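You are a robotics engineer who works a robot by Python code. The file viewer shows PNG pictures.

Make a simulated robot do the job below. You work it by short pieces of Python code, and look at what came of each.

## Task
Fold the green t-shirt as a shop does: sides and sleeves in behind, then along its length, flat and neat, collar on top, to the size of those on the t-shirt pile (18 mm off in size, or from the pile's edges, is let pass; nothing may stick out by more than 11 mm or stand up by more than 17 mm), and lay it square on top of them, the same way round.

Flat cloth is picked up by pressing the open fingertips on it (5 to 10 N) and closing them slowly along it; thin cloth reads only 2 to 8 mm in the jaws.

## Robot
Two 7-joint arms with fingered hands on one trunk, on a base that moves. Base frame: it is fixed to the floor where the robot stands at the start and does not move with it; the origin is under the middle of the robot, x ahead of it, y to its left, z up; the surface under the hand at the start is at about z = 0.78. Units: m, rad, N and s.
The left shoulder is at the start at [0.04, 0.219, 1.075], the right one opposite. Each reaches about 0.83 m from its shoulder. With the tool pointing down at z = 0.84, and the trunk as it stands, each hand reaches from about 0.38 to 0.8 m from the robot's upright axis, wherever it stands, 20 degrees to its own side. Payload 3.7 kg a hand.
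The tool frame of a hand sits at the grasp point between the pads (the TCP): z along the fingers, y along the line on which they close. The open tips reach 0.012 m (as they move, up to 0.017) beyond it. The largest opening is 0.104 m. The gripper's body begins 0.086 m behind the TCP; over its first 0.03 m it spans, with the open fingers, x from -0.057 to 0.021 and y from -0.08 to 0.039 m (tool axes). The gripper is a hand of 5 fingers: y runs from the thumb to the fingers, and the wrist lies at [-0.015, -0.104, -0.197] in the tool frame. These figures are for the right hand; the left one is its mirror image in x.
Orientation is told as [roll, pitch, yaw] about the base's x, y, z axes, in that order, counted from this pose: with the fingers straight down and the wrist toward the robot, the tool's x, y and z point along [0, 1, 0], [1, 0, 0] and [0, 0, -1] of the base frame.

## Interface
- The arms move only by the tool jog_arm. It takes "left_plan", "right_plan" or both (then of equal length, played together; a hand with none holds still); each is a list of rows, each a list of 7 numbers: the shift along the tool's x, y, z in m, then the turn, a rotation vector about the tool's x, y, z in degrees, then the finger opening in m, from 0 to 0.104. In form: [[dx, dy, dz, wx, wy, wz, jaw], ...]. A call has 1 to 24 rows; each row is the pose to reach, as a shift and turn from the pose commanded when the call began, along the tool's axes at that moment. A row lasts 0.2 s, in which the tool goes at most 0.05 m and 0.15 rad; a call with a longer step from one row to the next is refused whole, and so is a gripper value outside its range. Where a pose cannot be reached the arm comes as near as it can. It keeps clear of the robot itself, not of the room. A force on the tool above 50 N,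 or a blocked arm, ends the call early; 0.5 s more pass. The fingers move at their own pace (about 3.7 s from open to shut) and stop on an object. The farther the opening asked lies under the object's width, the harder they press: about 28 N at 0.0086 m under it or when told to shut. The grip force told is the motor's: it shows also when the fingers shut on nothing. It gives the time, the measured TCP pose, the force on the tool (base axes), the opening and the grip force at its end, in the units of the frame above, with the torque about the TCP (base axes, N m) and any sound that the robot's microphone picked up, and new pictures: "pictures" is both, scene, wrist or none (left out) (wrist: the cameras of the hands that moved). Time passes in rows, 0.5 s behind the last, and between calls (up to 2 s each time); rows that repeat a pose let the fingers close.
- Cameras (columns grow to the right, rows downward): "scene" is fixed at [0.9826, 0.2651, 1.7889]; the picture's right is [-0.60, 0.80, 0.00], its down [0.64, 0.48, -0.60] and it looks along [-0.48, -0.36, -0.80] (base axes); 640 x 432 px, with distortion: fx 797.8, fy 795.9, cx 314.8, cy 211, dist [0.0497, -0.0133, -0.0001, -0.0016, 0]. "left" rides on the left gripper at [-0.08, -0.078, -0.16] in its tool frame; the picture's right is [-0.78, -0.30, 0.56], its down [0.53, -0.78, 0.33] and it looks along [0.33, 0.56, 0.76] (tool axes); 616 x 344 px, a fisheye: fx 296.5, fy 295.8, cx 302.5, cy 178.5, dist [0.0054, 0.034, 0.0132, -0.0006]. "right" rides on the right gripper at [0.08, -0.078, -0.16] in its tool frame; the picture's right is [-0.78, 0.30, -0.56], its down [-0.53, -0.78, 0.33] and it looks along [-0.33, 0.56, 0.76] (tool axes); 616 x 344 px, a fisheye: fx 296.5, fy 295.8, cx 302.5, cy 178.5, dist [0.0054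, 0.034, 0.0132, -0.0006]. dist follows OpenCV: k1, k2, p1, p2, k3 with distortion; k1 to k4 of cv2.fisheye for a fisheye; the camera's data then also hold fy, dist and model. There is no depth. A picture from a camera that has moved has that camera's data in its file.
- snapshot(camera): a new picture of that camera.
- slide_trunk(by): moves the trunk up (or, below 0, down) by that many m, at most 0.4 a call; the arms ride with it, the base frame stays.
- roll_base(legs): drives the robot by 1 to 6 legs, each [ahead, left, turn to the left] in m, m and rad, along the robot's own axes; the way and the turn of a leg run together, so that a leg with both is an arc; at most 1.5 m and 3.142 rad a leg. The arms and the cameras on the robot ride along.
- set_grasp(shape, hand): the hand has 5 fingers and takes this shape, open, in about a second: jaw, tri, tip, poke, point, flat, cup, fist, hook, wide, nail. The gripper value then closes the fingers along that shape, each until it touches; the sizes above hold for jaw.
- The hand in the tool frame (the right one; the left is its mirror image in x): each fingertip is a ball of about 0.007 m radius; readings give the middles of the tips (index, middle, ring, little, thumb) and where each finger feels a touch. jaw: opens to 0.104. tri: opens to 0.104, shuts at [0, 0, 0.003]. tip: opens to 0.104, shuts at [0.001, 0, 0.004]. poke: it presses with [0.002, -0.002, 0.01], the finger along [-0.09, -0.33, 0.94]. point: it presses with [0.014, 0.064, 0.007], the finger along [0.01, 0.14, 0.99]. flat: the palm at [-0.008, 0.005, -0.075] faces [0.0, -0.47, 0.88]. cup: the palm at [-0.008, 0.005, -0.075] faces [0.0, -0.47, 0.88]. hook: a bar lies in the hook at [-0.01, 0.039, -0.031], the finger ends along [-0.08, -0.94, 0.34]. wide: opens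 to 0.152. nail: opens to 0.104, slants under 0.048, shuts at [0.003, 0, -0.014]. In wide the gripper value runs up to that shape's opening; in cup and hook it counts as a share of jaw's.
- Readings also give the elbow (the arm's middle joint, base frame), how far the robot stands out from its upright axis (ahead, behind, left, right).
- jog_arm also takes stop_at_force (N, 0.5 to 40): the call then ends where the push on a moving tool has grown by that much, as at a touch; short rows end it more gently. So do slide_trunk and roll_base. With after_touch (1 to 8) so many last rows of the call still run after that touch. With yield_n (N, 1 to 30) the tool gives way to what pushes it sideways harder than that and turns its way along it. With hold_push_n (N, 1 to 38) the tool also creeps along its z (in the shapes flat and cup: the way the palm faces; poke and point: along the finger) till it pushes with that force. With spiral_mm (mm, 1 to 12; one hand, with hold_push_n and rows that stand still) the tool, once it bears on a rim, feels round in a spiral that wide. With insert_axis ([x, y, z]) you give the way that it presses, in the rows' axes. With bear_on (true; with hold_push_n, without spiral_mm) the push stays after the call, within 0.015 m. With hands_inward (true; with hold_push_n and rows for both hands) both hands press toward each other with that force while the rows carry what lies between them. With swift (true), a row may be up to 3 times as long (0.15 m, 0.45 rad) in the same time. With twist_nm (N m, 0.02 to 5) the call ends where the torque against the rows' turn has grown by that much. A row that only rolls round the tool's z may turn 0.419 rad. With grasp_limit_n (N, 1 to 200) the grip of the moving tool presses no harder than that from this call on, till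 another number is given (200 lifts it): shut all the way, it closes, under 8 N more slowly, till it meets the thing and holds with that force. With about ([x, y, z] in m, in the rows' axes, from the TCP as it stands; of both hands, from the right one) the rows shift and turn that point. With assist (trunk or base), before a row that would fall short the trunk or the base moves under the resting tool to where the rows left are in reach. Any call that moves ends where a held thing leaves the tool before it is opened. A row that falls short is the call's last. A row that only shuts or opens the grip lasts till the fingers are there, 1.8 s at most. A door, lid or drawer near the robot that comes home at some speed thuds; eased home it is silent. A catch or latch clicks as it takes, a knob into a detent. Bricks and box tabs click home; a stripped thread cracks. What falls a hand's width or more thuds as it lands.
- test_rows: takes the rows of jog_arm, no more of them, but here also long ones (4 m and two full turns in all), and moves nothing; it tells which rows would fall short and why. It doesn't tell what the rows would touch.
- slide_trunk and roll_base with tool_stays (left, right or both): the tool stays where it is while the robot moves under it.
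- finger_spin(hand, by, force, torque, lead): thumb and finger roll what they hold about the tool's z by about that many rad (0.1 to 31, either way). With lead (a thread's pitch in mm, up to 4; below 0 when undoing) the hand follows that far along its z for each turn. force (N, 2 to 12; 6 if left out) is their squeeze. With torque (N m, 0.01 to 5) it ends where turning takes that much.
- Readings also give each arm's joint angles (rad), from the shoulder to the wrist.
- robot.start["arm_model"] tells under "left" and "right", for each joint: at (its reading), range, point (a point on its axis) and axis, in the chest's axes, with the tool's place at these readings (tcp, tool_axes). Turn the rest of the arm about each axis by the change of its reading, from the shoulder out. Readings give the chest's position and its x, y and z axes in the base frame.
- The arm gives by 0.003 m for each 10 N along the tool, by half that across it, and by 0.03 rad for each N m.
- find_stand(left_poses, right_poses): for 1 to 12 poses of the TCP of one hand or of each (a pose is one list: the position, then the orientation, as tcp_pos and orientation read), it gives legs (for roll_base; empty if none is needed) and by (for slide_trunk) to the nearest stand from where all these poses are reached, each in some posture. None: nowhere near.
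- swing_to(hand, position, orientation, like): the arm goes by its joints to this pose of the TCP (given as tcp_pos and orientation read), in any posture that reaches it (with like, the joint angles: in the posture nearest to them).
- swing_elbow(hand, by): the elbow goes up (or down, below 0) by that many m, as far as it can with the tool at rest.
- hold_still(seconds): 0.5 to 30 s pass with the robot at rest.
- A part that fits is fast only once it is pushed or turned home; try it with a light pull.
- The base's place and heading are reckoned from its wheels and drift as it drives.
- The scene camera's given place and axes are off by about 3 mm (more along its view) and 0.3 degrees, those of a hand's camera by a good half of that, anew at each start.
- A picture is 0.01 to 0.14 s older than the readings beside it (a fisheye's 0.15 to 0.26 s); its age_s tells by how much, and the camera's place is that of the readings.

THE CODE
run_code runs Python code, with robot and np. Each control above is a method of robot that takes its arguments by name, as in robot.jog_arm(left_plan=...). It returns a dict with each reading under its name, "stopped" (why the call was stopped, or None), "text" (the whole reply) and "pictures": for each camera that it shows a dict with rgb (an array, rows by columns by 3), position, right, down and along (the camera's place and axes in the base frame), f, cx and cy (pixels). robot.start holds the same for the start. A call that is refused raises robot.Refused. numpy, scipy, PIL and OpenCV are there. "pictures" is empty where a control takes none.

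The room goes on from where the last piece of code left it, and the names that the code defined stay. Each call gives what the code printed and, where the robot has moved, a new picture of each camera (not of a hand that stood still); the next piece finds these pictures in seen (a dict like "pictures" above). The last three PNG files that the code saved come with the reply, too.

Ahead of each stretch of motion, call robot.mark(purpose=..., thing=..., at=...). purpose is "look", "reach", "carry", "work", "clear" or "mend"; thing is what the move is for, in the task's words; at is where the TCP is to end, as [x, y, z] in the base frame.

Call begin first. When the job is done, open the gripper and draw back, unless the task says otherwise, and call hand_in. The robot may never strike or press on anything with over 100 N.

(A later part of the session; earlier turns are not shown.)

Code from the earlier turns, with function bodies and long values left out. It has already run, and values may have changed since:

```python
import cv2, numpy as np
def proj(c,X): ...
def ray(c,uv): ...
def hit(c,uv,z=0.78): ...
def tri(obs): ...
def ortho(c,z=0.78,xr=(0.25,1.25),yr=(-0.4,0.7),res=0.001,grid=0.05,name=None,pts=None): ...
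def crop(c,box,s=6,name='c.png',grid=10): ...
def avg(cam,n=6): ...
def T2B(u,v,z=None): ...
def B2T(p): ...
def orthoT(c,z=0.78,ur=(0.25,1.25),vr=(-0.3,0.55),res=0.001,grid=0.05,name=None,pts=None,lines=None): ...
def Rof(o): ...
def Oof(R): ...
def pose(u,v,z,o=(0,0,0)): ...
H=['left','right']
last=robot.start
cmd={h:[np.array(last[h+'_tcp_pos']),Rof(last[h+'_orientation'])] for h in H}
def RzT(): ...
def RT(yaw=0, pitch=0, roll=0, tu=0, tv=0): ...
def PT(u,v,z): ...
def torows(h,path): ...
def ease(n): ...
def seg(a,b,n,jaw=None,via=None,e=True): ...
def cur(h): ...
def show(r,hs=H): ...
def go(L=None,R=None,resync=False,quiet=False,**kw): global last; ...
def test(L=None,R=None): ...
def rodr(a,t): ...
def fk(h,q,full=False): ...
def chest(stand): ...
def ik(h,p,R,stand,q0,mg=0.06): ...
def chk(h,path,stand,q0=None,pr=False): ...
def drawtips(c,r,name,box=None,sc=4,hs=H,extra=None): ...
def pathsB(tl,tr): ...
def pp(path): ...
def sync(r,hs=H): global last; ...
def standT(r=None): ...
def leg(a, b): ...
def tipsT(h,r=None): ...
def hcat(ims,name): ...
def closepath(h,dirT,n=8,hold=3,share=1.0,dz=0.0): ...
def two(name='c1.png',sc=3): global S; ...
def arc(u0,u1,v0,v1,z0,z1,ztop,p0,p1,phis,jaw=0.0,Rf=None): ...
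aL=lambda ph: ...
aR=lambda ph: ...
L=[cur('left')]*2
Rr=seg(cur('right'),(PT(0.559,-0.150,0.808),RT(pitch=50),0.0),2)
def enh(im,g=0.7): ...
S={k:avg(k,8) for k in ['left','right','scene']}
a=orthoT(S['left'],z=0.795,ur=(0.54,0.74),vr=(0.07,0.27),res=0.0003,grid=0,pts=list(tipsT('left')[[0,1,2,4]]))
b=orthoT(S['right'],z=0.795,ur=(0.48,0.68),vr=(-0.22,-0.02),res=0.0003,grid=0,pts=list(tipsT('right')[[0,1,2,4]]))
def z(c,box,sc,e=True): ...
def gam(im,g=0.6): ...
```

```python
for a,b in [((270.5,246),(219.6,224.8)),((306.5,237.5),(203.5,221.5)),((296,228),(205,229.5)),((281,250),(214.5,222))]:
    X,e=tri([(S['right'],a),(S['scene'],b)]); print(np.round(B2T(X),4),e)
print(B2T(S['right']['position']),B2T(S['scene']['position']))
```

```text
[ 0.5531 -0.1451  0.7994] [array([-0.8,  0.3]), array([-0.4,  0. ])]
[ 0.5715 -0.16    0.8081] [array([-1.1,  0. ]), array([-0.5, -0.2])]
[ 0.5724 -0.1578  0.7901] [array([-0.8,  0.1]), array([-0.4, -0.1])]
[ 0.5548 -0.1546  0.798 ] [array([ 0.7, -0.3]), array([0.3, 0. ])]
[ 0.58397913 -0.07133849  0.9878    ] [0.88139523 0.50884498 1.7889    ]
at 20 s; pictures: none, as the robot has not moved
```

```python
for h in H: cmd[h][0]=np.array(last[h+'_tcp_pos'])
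gL=(PT(0.594,0.176,0.815),RT(pitch=15),0.02); gR=(PT(0.548,-0.132,0.817),RT(pitch=15),0.02)
robot.mark(purpose='mend',thing='green t-shirt, turned-back cuff and hem corner',at=list(gL[0]))
r=go(seg(cur('left'),gL,5,via=PT(0.635,0.195,0.835)),seg(cur('right'),gR,5,via=PT(0.565,-0.145,0.832)),resync=True)
S={k:avg(k,5) for k in ['left','right','scene']}
def handviews(zz=0.795,name='c1.png',wl=((0.52,0.72),(0.07,0.27)),wr=((0.48,0.68),(-0.22,-0.02))):
    a=orthoT(S['left'],z=zz,ur=wl[0],vr=wl[1],res=0.0003,grid=0.02,pts=list(tipsT('left')[[0,1,2,4]]))
    b=orthoT(S['right'],z=zz,ur=wr[0],vr=wr[1],res=0.0003,grid=0.02,pts=list(tipsT('right')[[0,1,2,4]]))
    hcat([enh(a),enh(b)],name)
handviews()
orthoT(S['scene'],z=0.79,ur=(0.48,0.72),vr=(-0.22,0.16),res=0.0003,grid=0.02,name='c2.png',pts=list(tipsT('right')[[0,1,2,4]]))
```

```text
t 22.2 stopped None
left T [0.5943 0.1756 0.8151] cmdT [0.5943 0.1756 0.8151] rpyT [ 0.3 14.9 -0.1] F [-0.4, 0.3, 0.0] w 0.0192 gf 0.0
   tipsT [[0.6097, 0.1694, 0.8069], [0.6092, 0.1866, 0.8065], [0.6106, 0.2039, 0.8111], [0.5754, 0.1758, 0.817]] q [1.45, 0.211, -1.56, 1.321, -1.993, 1.323, -2.126]
right T [ 0.5483 -0.1318  0.8172] cmdT [ 0.5483 -0.1318  0.8172] rpyT [-0.2 15.1 -0.2] F [-0.2, -0.4, -0.3] w 0.0171 gf 0.0
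   tipsT [[0.5627, -0.1261, 0.8094], [0.5635, -0.1427, 0.8084], [0.5641, -0.159, 0.8118], [0.53, -0.1313, 0.8188]] q [1.292, 1.15, -1.388, 1.922, -2.0, 1.325, -2.196]
at 22 s; pictures: scene, right, left, c1.png, c2.png
```

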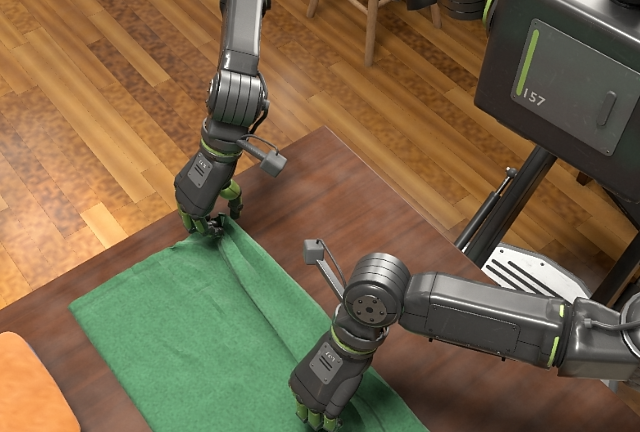

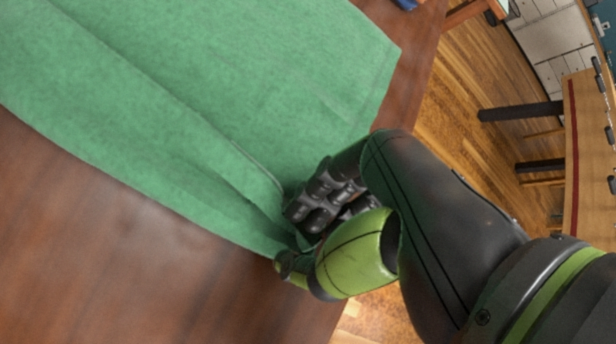

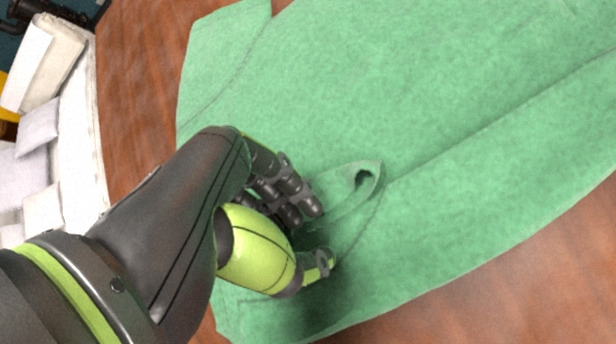

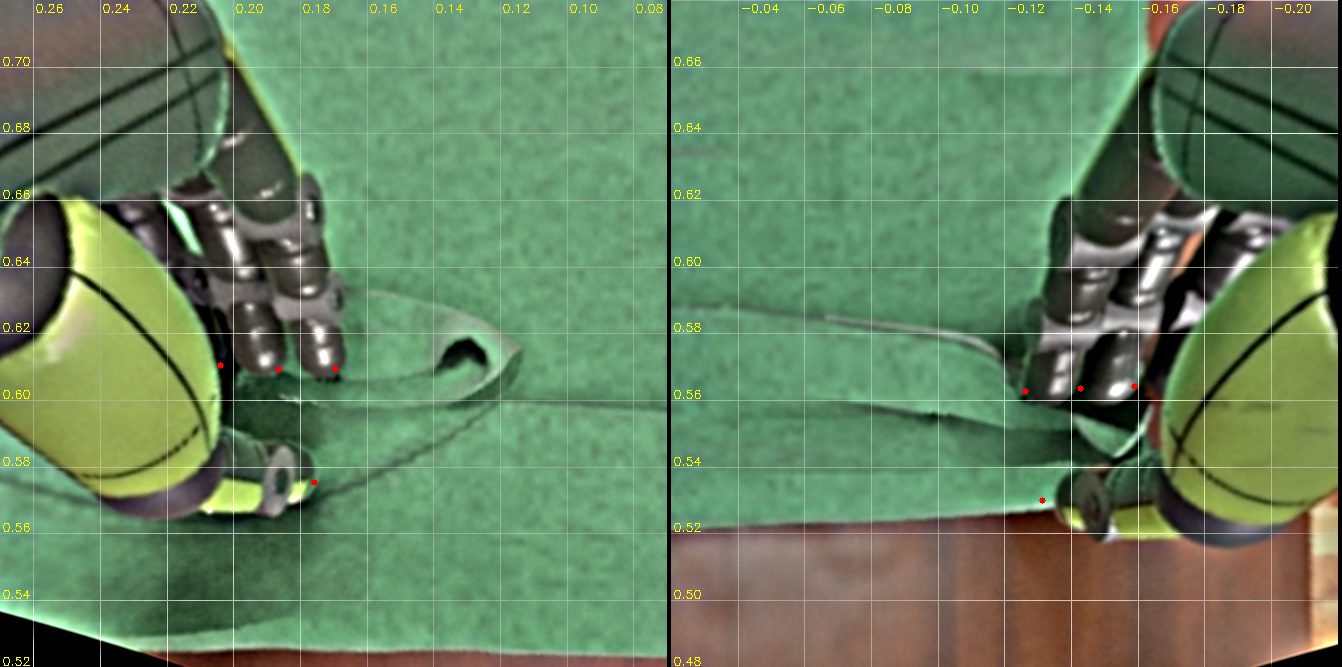

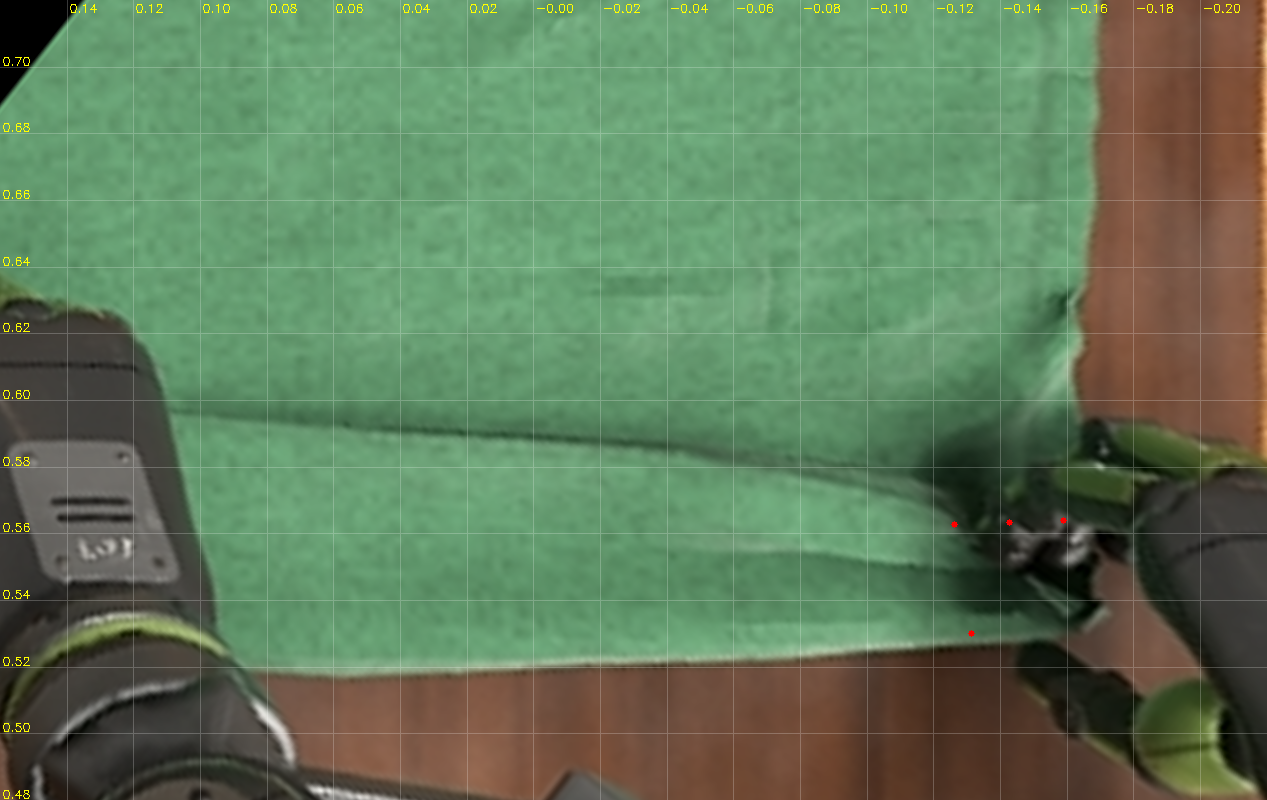

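```python
pL,RL,wL=cur('left'); pR,RR,wR=cur('right')
L=[(pL,RL,wL)]*3+seg((pL,RL,wL),(pL+PT(0.04,0.002,0),RL,wL),7,e=False)
Rr=[(pR,RR,wR)]*3+seg((pR,RR,wR),(pR+PT(0.03,-0.003,0),RR,wR),7,e=False)
r=go(L,Rr,hold_push_n=1.5)
S={k:avg(k,5) for k in ['left','right','scene']}
handviews()
orthoT(S['scene'],z=0.79,ur=(0.48,0.72),vr=(-0.22,0.16),res=0.0003,grid=0.02,name='c2.png',pts=list(tipsT('right')[[0,1,2,4]]))
```

```text
t 24.7 stopped None
left T [0.6325 0.1771 0.8082] cmdT [0.6325 0.1771 0.8082] rpyT [ 0.2 14.9 -0.1] F [-0.4, -0.1, -0.1] w 0.0192 gf 0.0
   tipsT [[0.6479, 0.1709, 0.8], [0.6474, 0.1881, 0.7996], [0.6488, 0.2054, 0.8042], [0.6136, 0.1772, 0.8101]] q [1.442, 0.124, -1.553, 1.087, -1.965, 1.265, -2.267]
right T [ 0.5764 -0.1342  0.8095] cmdT [ 0.5764 -0.1342  0.8095] rpyT [-0.2 15.1 -0.2] F [-0.2, -0.2, -0.3] w 0.0171 gf 0.0
   tipsT [[0.5908, -0.1285, 0.8017], [0.5916, -0.1451, 0.8007], [0.5921, -0.1614, 0.8041], [0.5581, -0.1336, 0.8111]] q [1.286, 1.093, -1.386, 1.798, -1.997, 1.297, -2.26]
at 25 s; pictures: scene, right, left, c1.png, c2.png
```

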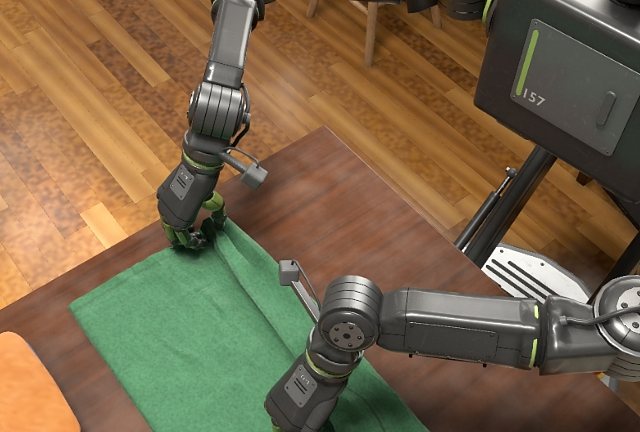

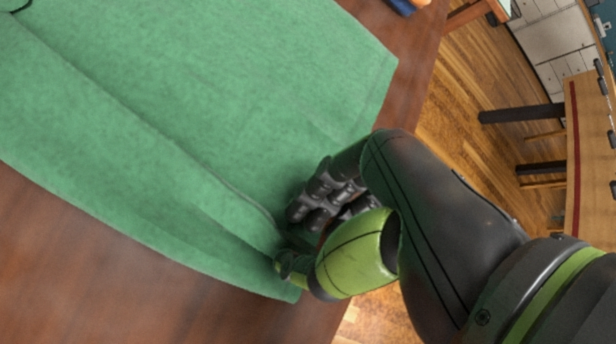

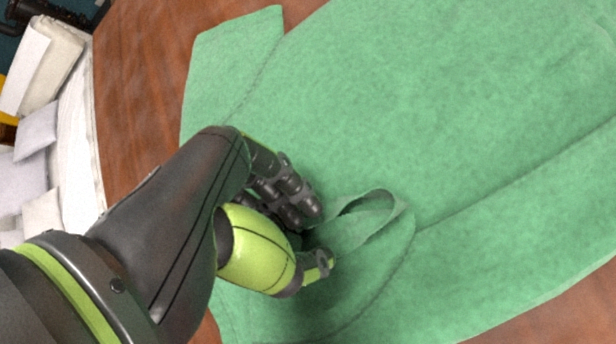

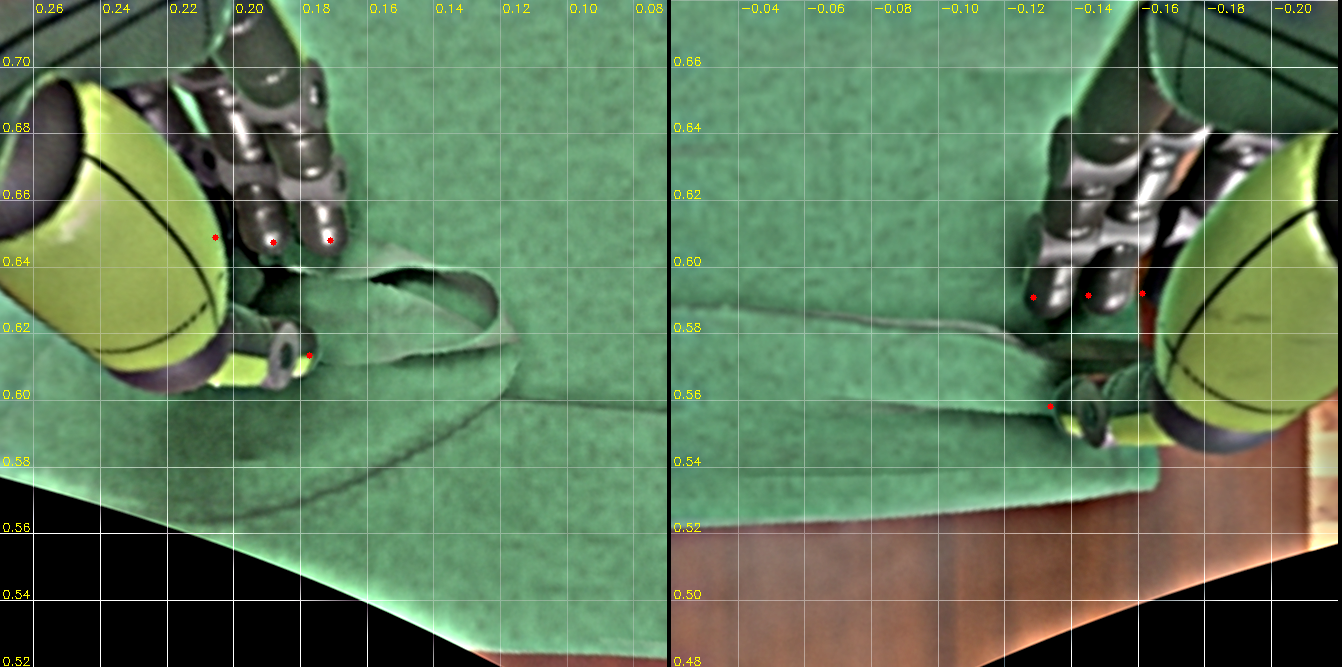

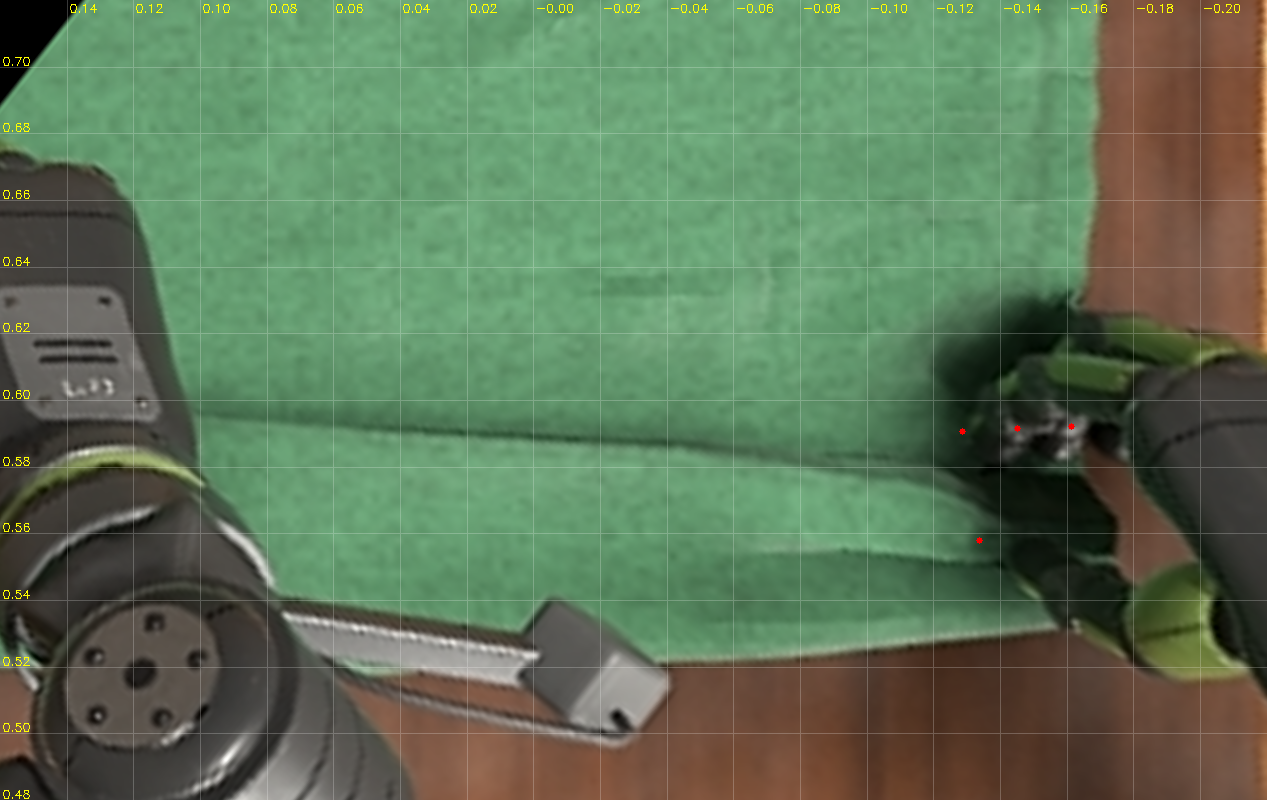

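```python
def tippose(h,idx,pT,R,w):
    t=np.array(last[h+'_fingertips'])[idx]; return (PT(*pT)-R@t,R,w)
gL=tippose('left',4,(0.616,0.178,0.801),RT(pitch=-8),0.02); gR=tippose('right',4,(0.562,-0.135,0.803),RT(pitch=-12),0.02)
r=go(seg(cur('left'),gL,4),seg(cur('right'),gR,4),resync=True)
r=go([cur('left')]*5,[cur('right')]*5,hold_push_n=2.5)
S={k:avg(k,5) for k in ['left','right','scene']}
handviews()
```

```text
t 26.7 stopped None
left T [0.6349 0.1787 0.8067] cmdT [0.6349 0.1787 0.8067] rpyT [-0.1 -8.1 -0.2] F [-0.1, -0.2, 0.1] w 0.0192 gf 0.1
   tipsT [[0.6523, 0.1724, 0.8052], [0.652, 0.1896, 0.8046], [0.6515, 0.2069, 0.8092], [0.6167, 0.1788, 0.8011]] q [1.41, 0.286, -1.665, 1.503, -2.466, 1.129, -1.819]
right T [ 0.5781 -0.1353  0.8097] cmdT [ 0.5781 -0.1353  0.8097] rpyT [ -0.3 -11.9  -0.2] F [0.0, 0.1, -0.3] w 0.0175 gf 0.1
   tipsT [[0.5955, -0.1303, 0.8097], [0.5957, -0.1462, 0.8087], [0.5946, -0.1625, 0.8121], [0.5611, -0.1347, 0.8028]] q [1.11, 1.265, -1.412, 2.126, -2.653, 1.058, -1.84]
t 28.2 stopped None
left T [0.6348 0.1791 0.8027] cmdT [0.6348 0.1791 0.8027] rpyT [-0.1 -8.1 -0.2] F [-0.1, 0.0, 1.3] w 0.0192 gf 0.1
   tipsT [[0.6521, 0.1729, 0.8012], [0.6519, 0.1901, 0.8006], [0.6514, 0.2074, 0.8052], [0.6166, 0.1793, 0.7971]] q [1.403, 0.286, -1.67, 1.497, -2.473, 1.122, -1.815]
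right T [ 0.5792 -0.1359  0.8048] cmdT [ 0.5792 -0.1359  0.8048] rpyT [ -0.3 -11.9  -0.2] F [-0.2, 0.0, 0.1] w 0.0175 gf 0.1
   tipsT [[0.5966, -0.1309, 0.8048], [0.5968, -0.1468, 0.8038], [0.5957, -0.1631, 0.8072], [0.5622, -0.1354, 0.7979]] q [1.101, 1.26, -1.415, 2.115, -2.667, 1.047, -1.833]
at 28 s; pictures: scene, right, left, c1.png
```

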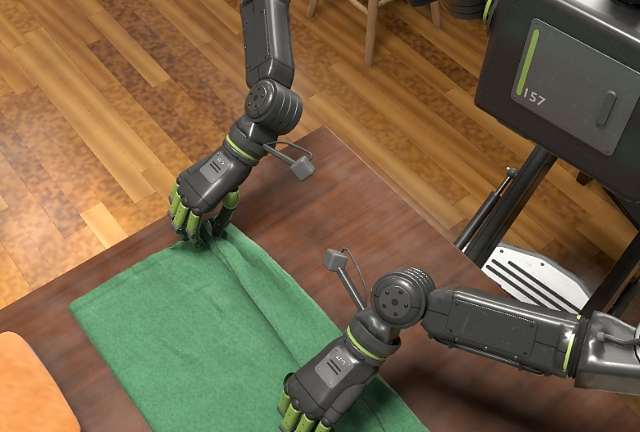

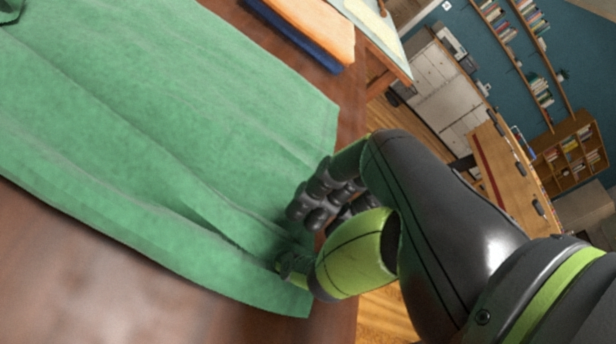

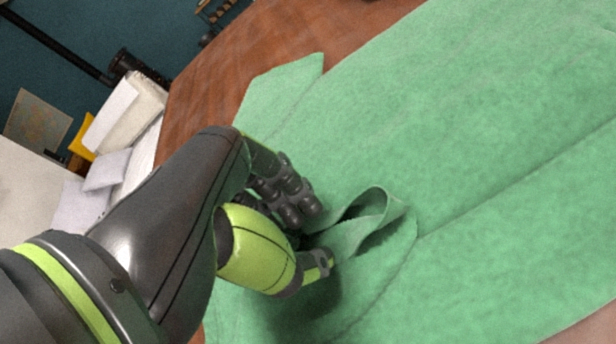

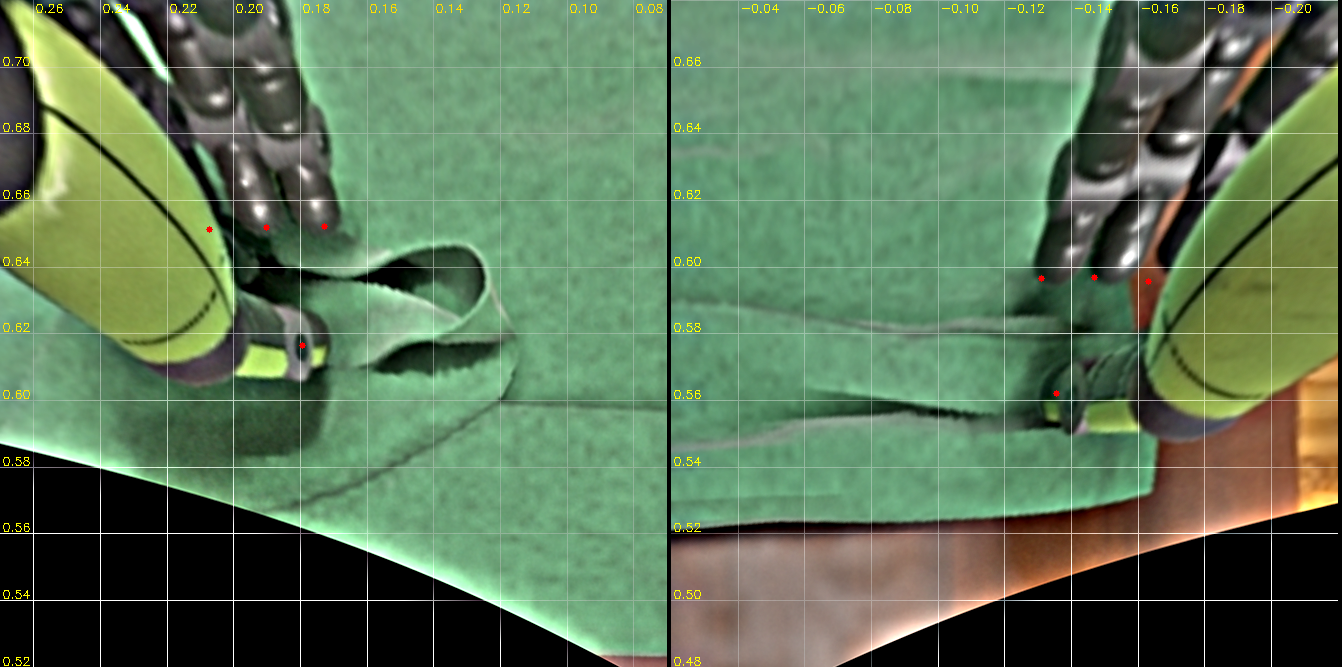

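```python
pL,RL,wL=cur('left'); pR,RR,wR=cur('right')
L=[(pL,RL,wL)]*1+seg((pL,RL,wL),(pL+PT(0.04,0.003,0),RL,wL),7,e=False)
Rr=[(pR,RR,wR)]*1+seg((pR,RR,wR),(pR+PT(0.028,-0.003,0),RR,wR),7,e=False)
r=go(L,Rr,hold_push_n=1.8)
S={k:avg(k,5) for k in ['left','right','scene']}
handviews(zz=0.792)
orthoT(S['scene'],z=0.79,ur=(0.48,0.72),vr=(-0.22,0.16),res=0.0003,grid=0.02,name='c2.png',pts=list(tipsT('right')[[0,1,2,4]]))
```

```text
t 30.6 stopped None
left T [0.675  0.1825 0.8013] cmdT [0.675  0.1825 0.8013] rpyT [-0.1 -8.1 -0.2] F [-0.2, 0.0, 0.9] w 0.015 gf 0.2
   tipsT [[0.6881, 0.176, 0.799], [0.6894, 0.194, 0.7989], [0.6836, 0.2104, 0.8029], [0.6607, 0.1823, 0.7972]] q [1.405, 0.216, -1.662, 1.292, -2.414, 1.023, -1.925]
right T [ 0.6076 -0.1386  0.803 ] cmdT [ 0.6076 -0.1386  0.803 ] rpyT [ -0.3 -11.9  -0.2] F [-0.5, -0.1, 0.9] w 0.0185 gf 0.1
   tipsT [[0.625, -0.1336, 0.803], [0.6251, -0.1495, 0.802], [0.624, -0.1658, 0.8054], [0.5905, -0.1381, 0.7961]] q [1.117, 1.208, -1.407, 2.005, -2.625, 1.009, -1.89]
at 31 s; pictures: scene, right, left, c1.png, c2.png
```

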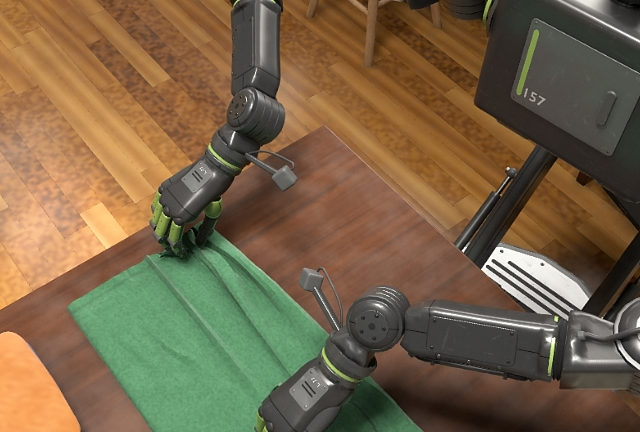

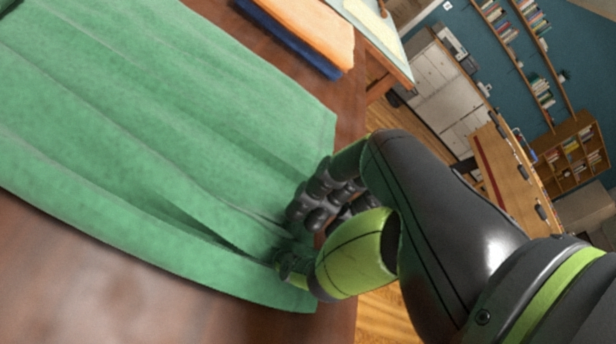

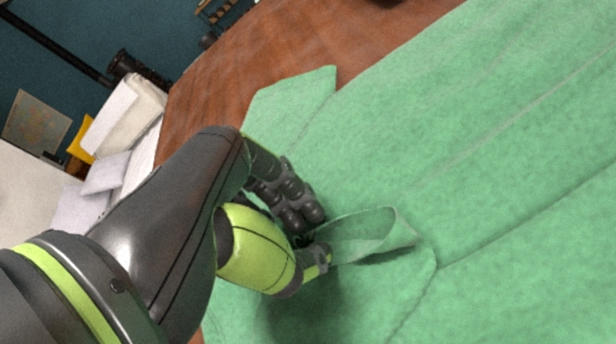

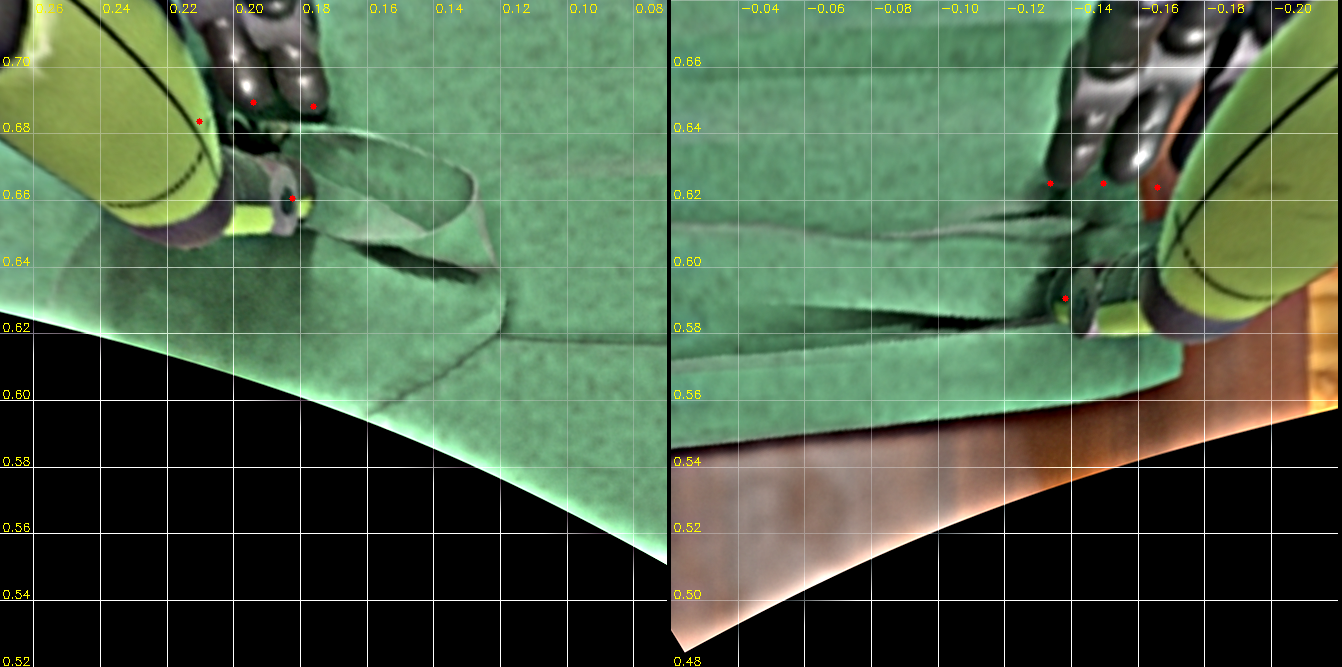

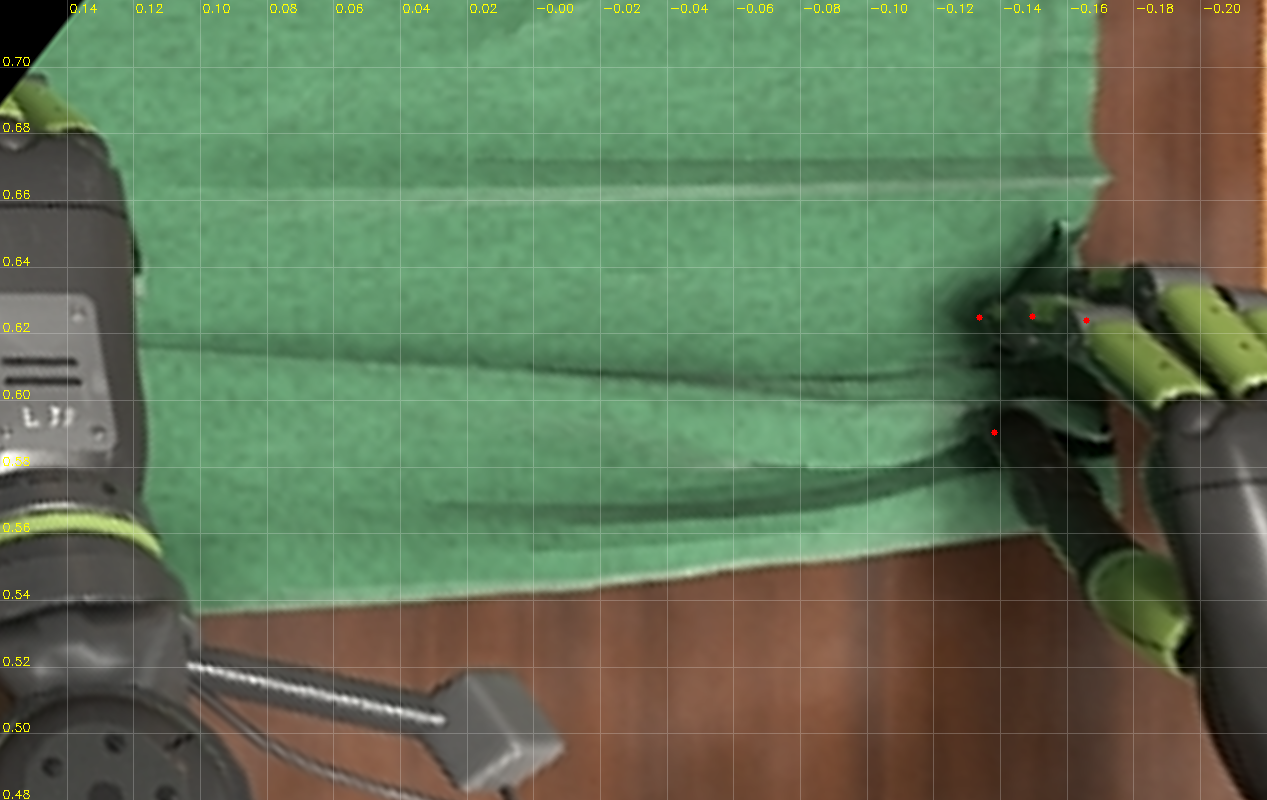

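```python
pL,RL,wL=cur('left'); pR,RR,wR=cur('right')
L=seg((pL,RL,wL),(pL+PT(-0.030,-0.001,0),RL,wL),8)
Rr=seg((pR,RR,wR),(pR+PT(-0.044,0.001,0),RR,wR),8)
robot.mark(purpose='mend',thing='green t-shirt, ridge in the back',at=list(Rr[-1][0]))
r=go(L,Rr,hold_push_n=2)
S={k:avg(k,5) for k in ['left','right','scene']}
handviews(zz=0.792)
orthoT(S['scene'],z=0.787,ur=(0.48,0.84),vr=(-0.22,0.32),res=0.0004,grid=0.02,name='c2.png',pts=list(tipsT('right')[[0,1,2,4]]))
```

```text
t 32.9 stopped None
left T [0.6455 0.1811 0.7996] cmdT [0.6455 0.1811 0.7996] rpyT [-0.1 -8.1 -0.2] F [1.1, -0.4, 3.0] w 0.0095 gf 1.2
   tipsT [[0.657, 0.1754, 0.7973], [0.6579, 0.1917, 0.7969], [0.6514, 0.2095, 0.8004], [0.6346, 0.1802, 0.7963]] q [1.401, 0.269, -1.674, 1.443, -2.461, 1.089, -1.84]
right T [ 0.5656 -0.1375  0.8005] cmdT [ 0.5656 -0.1375  0.8005] rpyT [ -0.3 -12.1  -0.2] F [1.4, -0.7, 5.0] w 0.0189 gf 0.1
   tipsT [[0.583, -0.1325, 0.8006], [0.5831, -0.1484, 0.7996], [0.582, -0.1647, 0.803], [0.5507, -0.1374, 0.7944]] q [1.065, 1.288, -1.41, 2.159, -2.704, 1.051, -1.803]
at 33 s; pictures: scene, right, left, c1.png, c2.png
```

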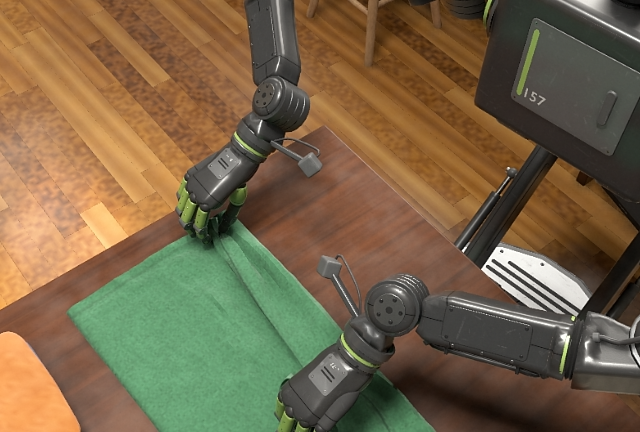

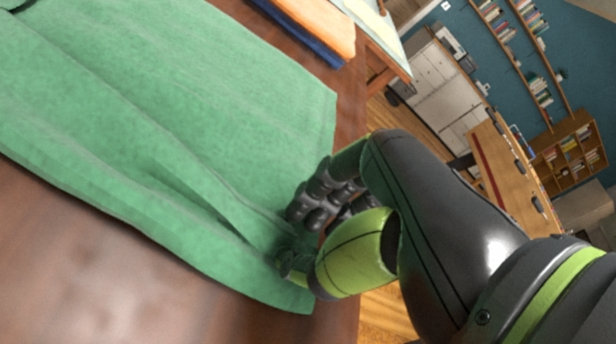

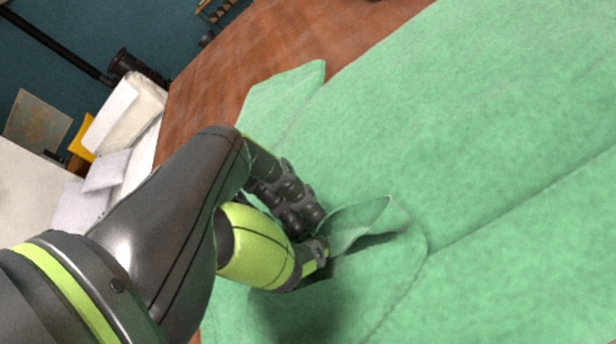

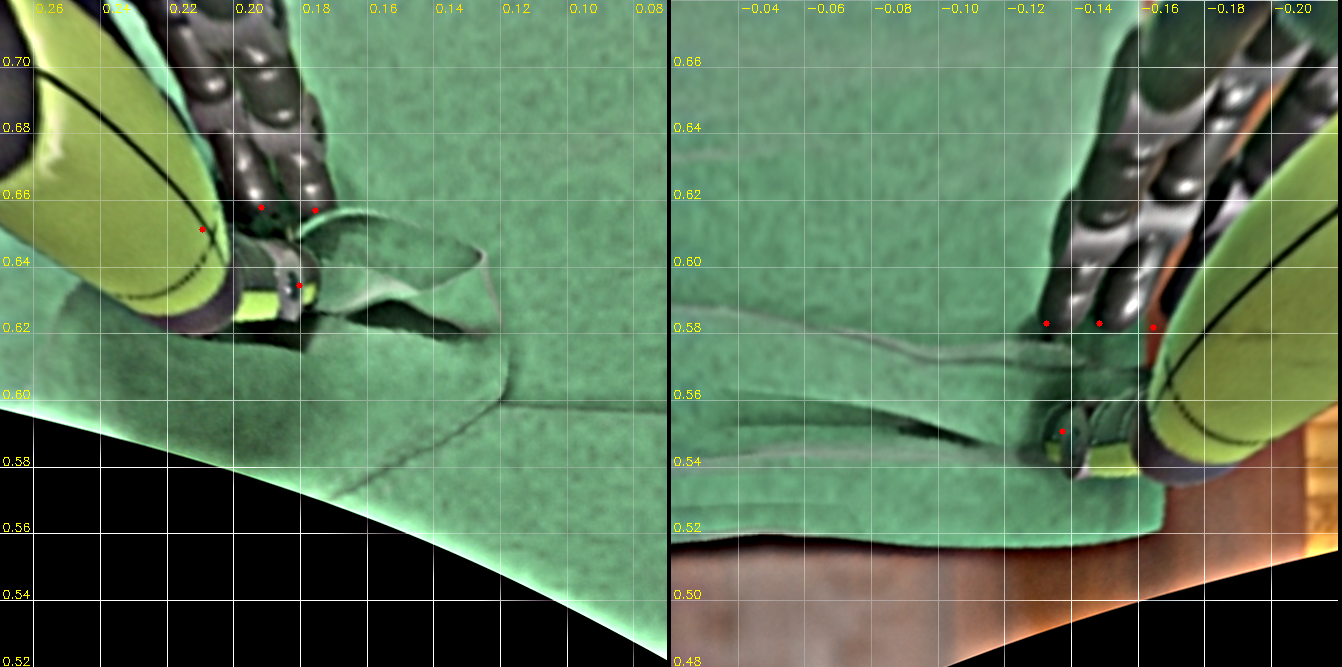

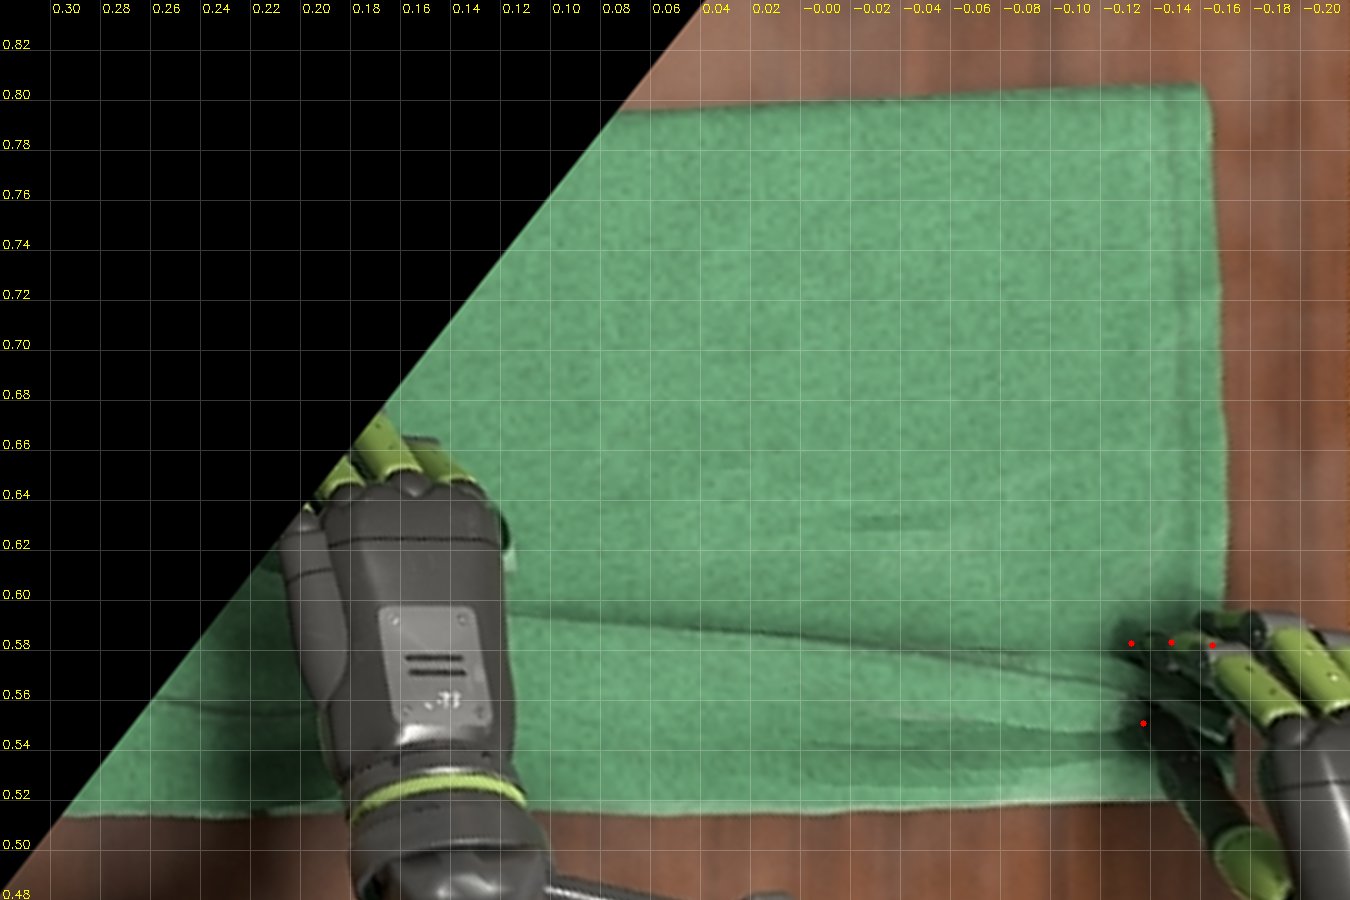

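```python
pL,RL,wL=cur('left'); pR,RR,wR=cur('right')
L=[(pL+np.array([0,0,0.002]),RL,0.0),(pL+np.array([0,0,0.003]),RL,0.0),(pL+np.array([0,0,0.004]),RL,0.0),(pL+np.array([0,0,0.004]),RL,0.0)]
L+=seg(L[-1],(PT(0.655,0.183,0.828),RT(pitch=5),0.0),4,via=PT(0.645,0.181,0.825))
gR=(PT(0.546,-0.136,0.806),RT(pitch=-4),0.017)
Rr=seg(cur('right'),(pR+np.array([0,0,0.016]),RR,0.017),3)
Rr+=seg(Rr[-1],gR,5,via=PT(0.548,-0.136,0.822))
robot.mark(purpose='mend',thing='green t-shirt, turned-back cuff and pleat',at=list(L[-1][0]))
r=go(L,Rr,grasp_limit_n=12,resync=True)
S={k:avg(k,5) for k in ['left','right','scene']}
handviews(zz=0.795)
two('c3.png')
orthoT(S['scene'],z=0.787,ur=(0.48,0.84),vr=(-0.22,0.32),res=0.0004,grid=0.02,name='c2.png',pts=list(tipsT('right')[[0,1,2,4]]))
```

```text
t 35.0 stopped None
left T [0.655  0.1829 0.8267] cmdT [0.655  0.1829 0.8267] rpyT [-0.1  4.9 -0.2] F [-0.5, 0.0, 0.3] w 0.0035 gf 12.5
   tipsT [[0.6632, 0.1781, 0.822], [0.6612, 0.1934, 0.8228], [0.6594, 0.2098, 0.8257], [0.6504, 0.1827, 0.8265]] q [1.475, 0.18, -1.595, 1.196, -2.087, 1.162, -2.155]
right T [ 0.5459 -0.1363  0.8041] cmdT [ 0.5459 -0.1363  0.8041] rpyT [-0.2 -4.2 -0.2] F [0.3, 0.0, 0.2] w 0.0154 gf 0.0
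   tipsT [[0.5626, -0.1305, 0.8012], [0.562, -0.1472, 0.8012], [0.5626, -0.1643, 0.8048], [0.5291, -0.1367, 0.7993]] q [1.114, 1.292, -1.384, 2.169, -2.482, 1.124, -1.918]
at 35 s; pictures: scene, right, left, c1.png, c3.png, c2.png
```

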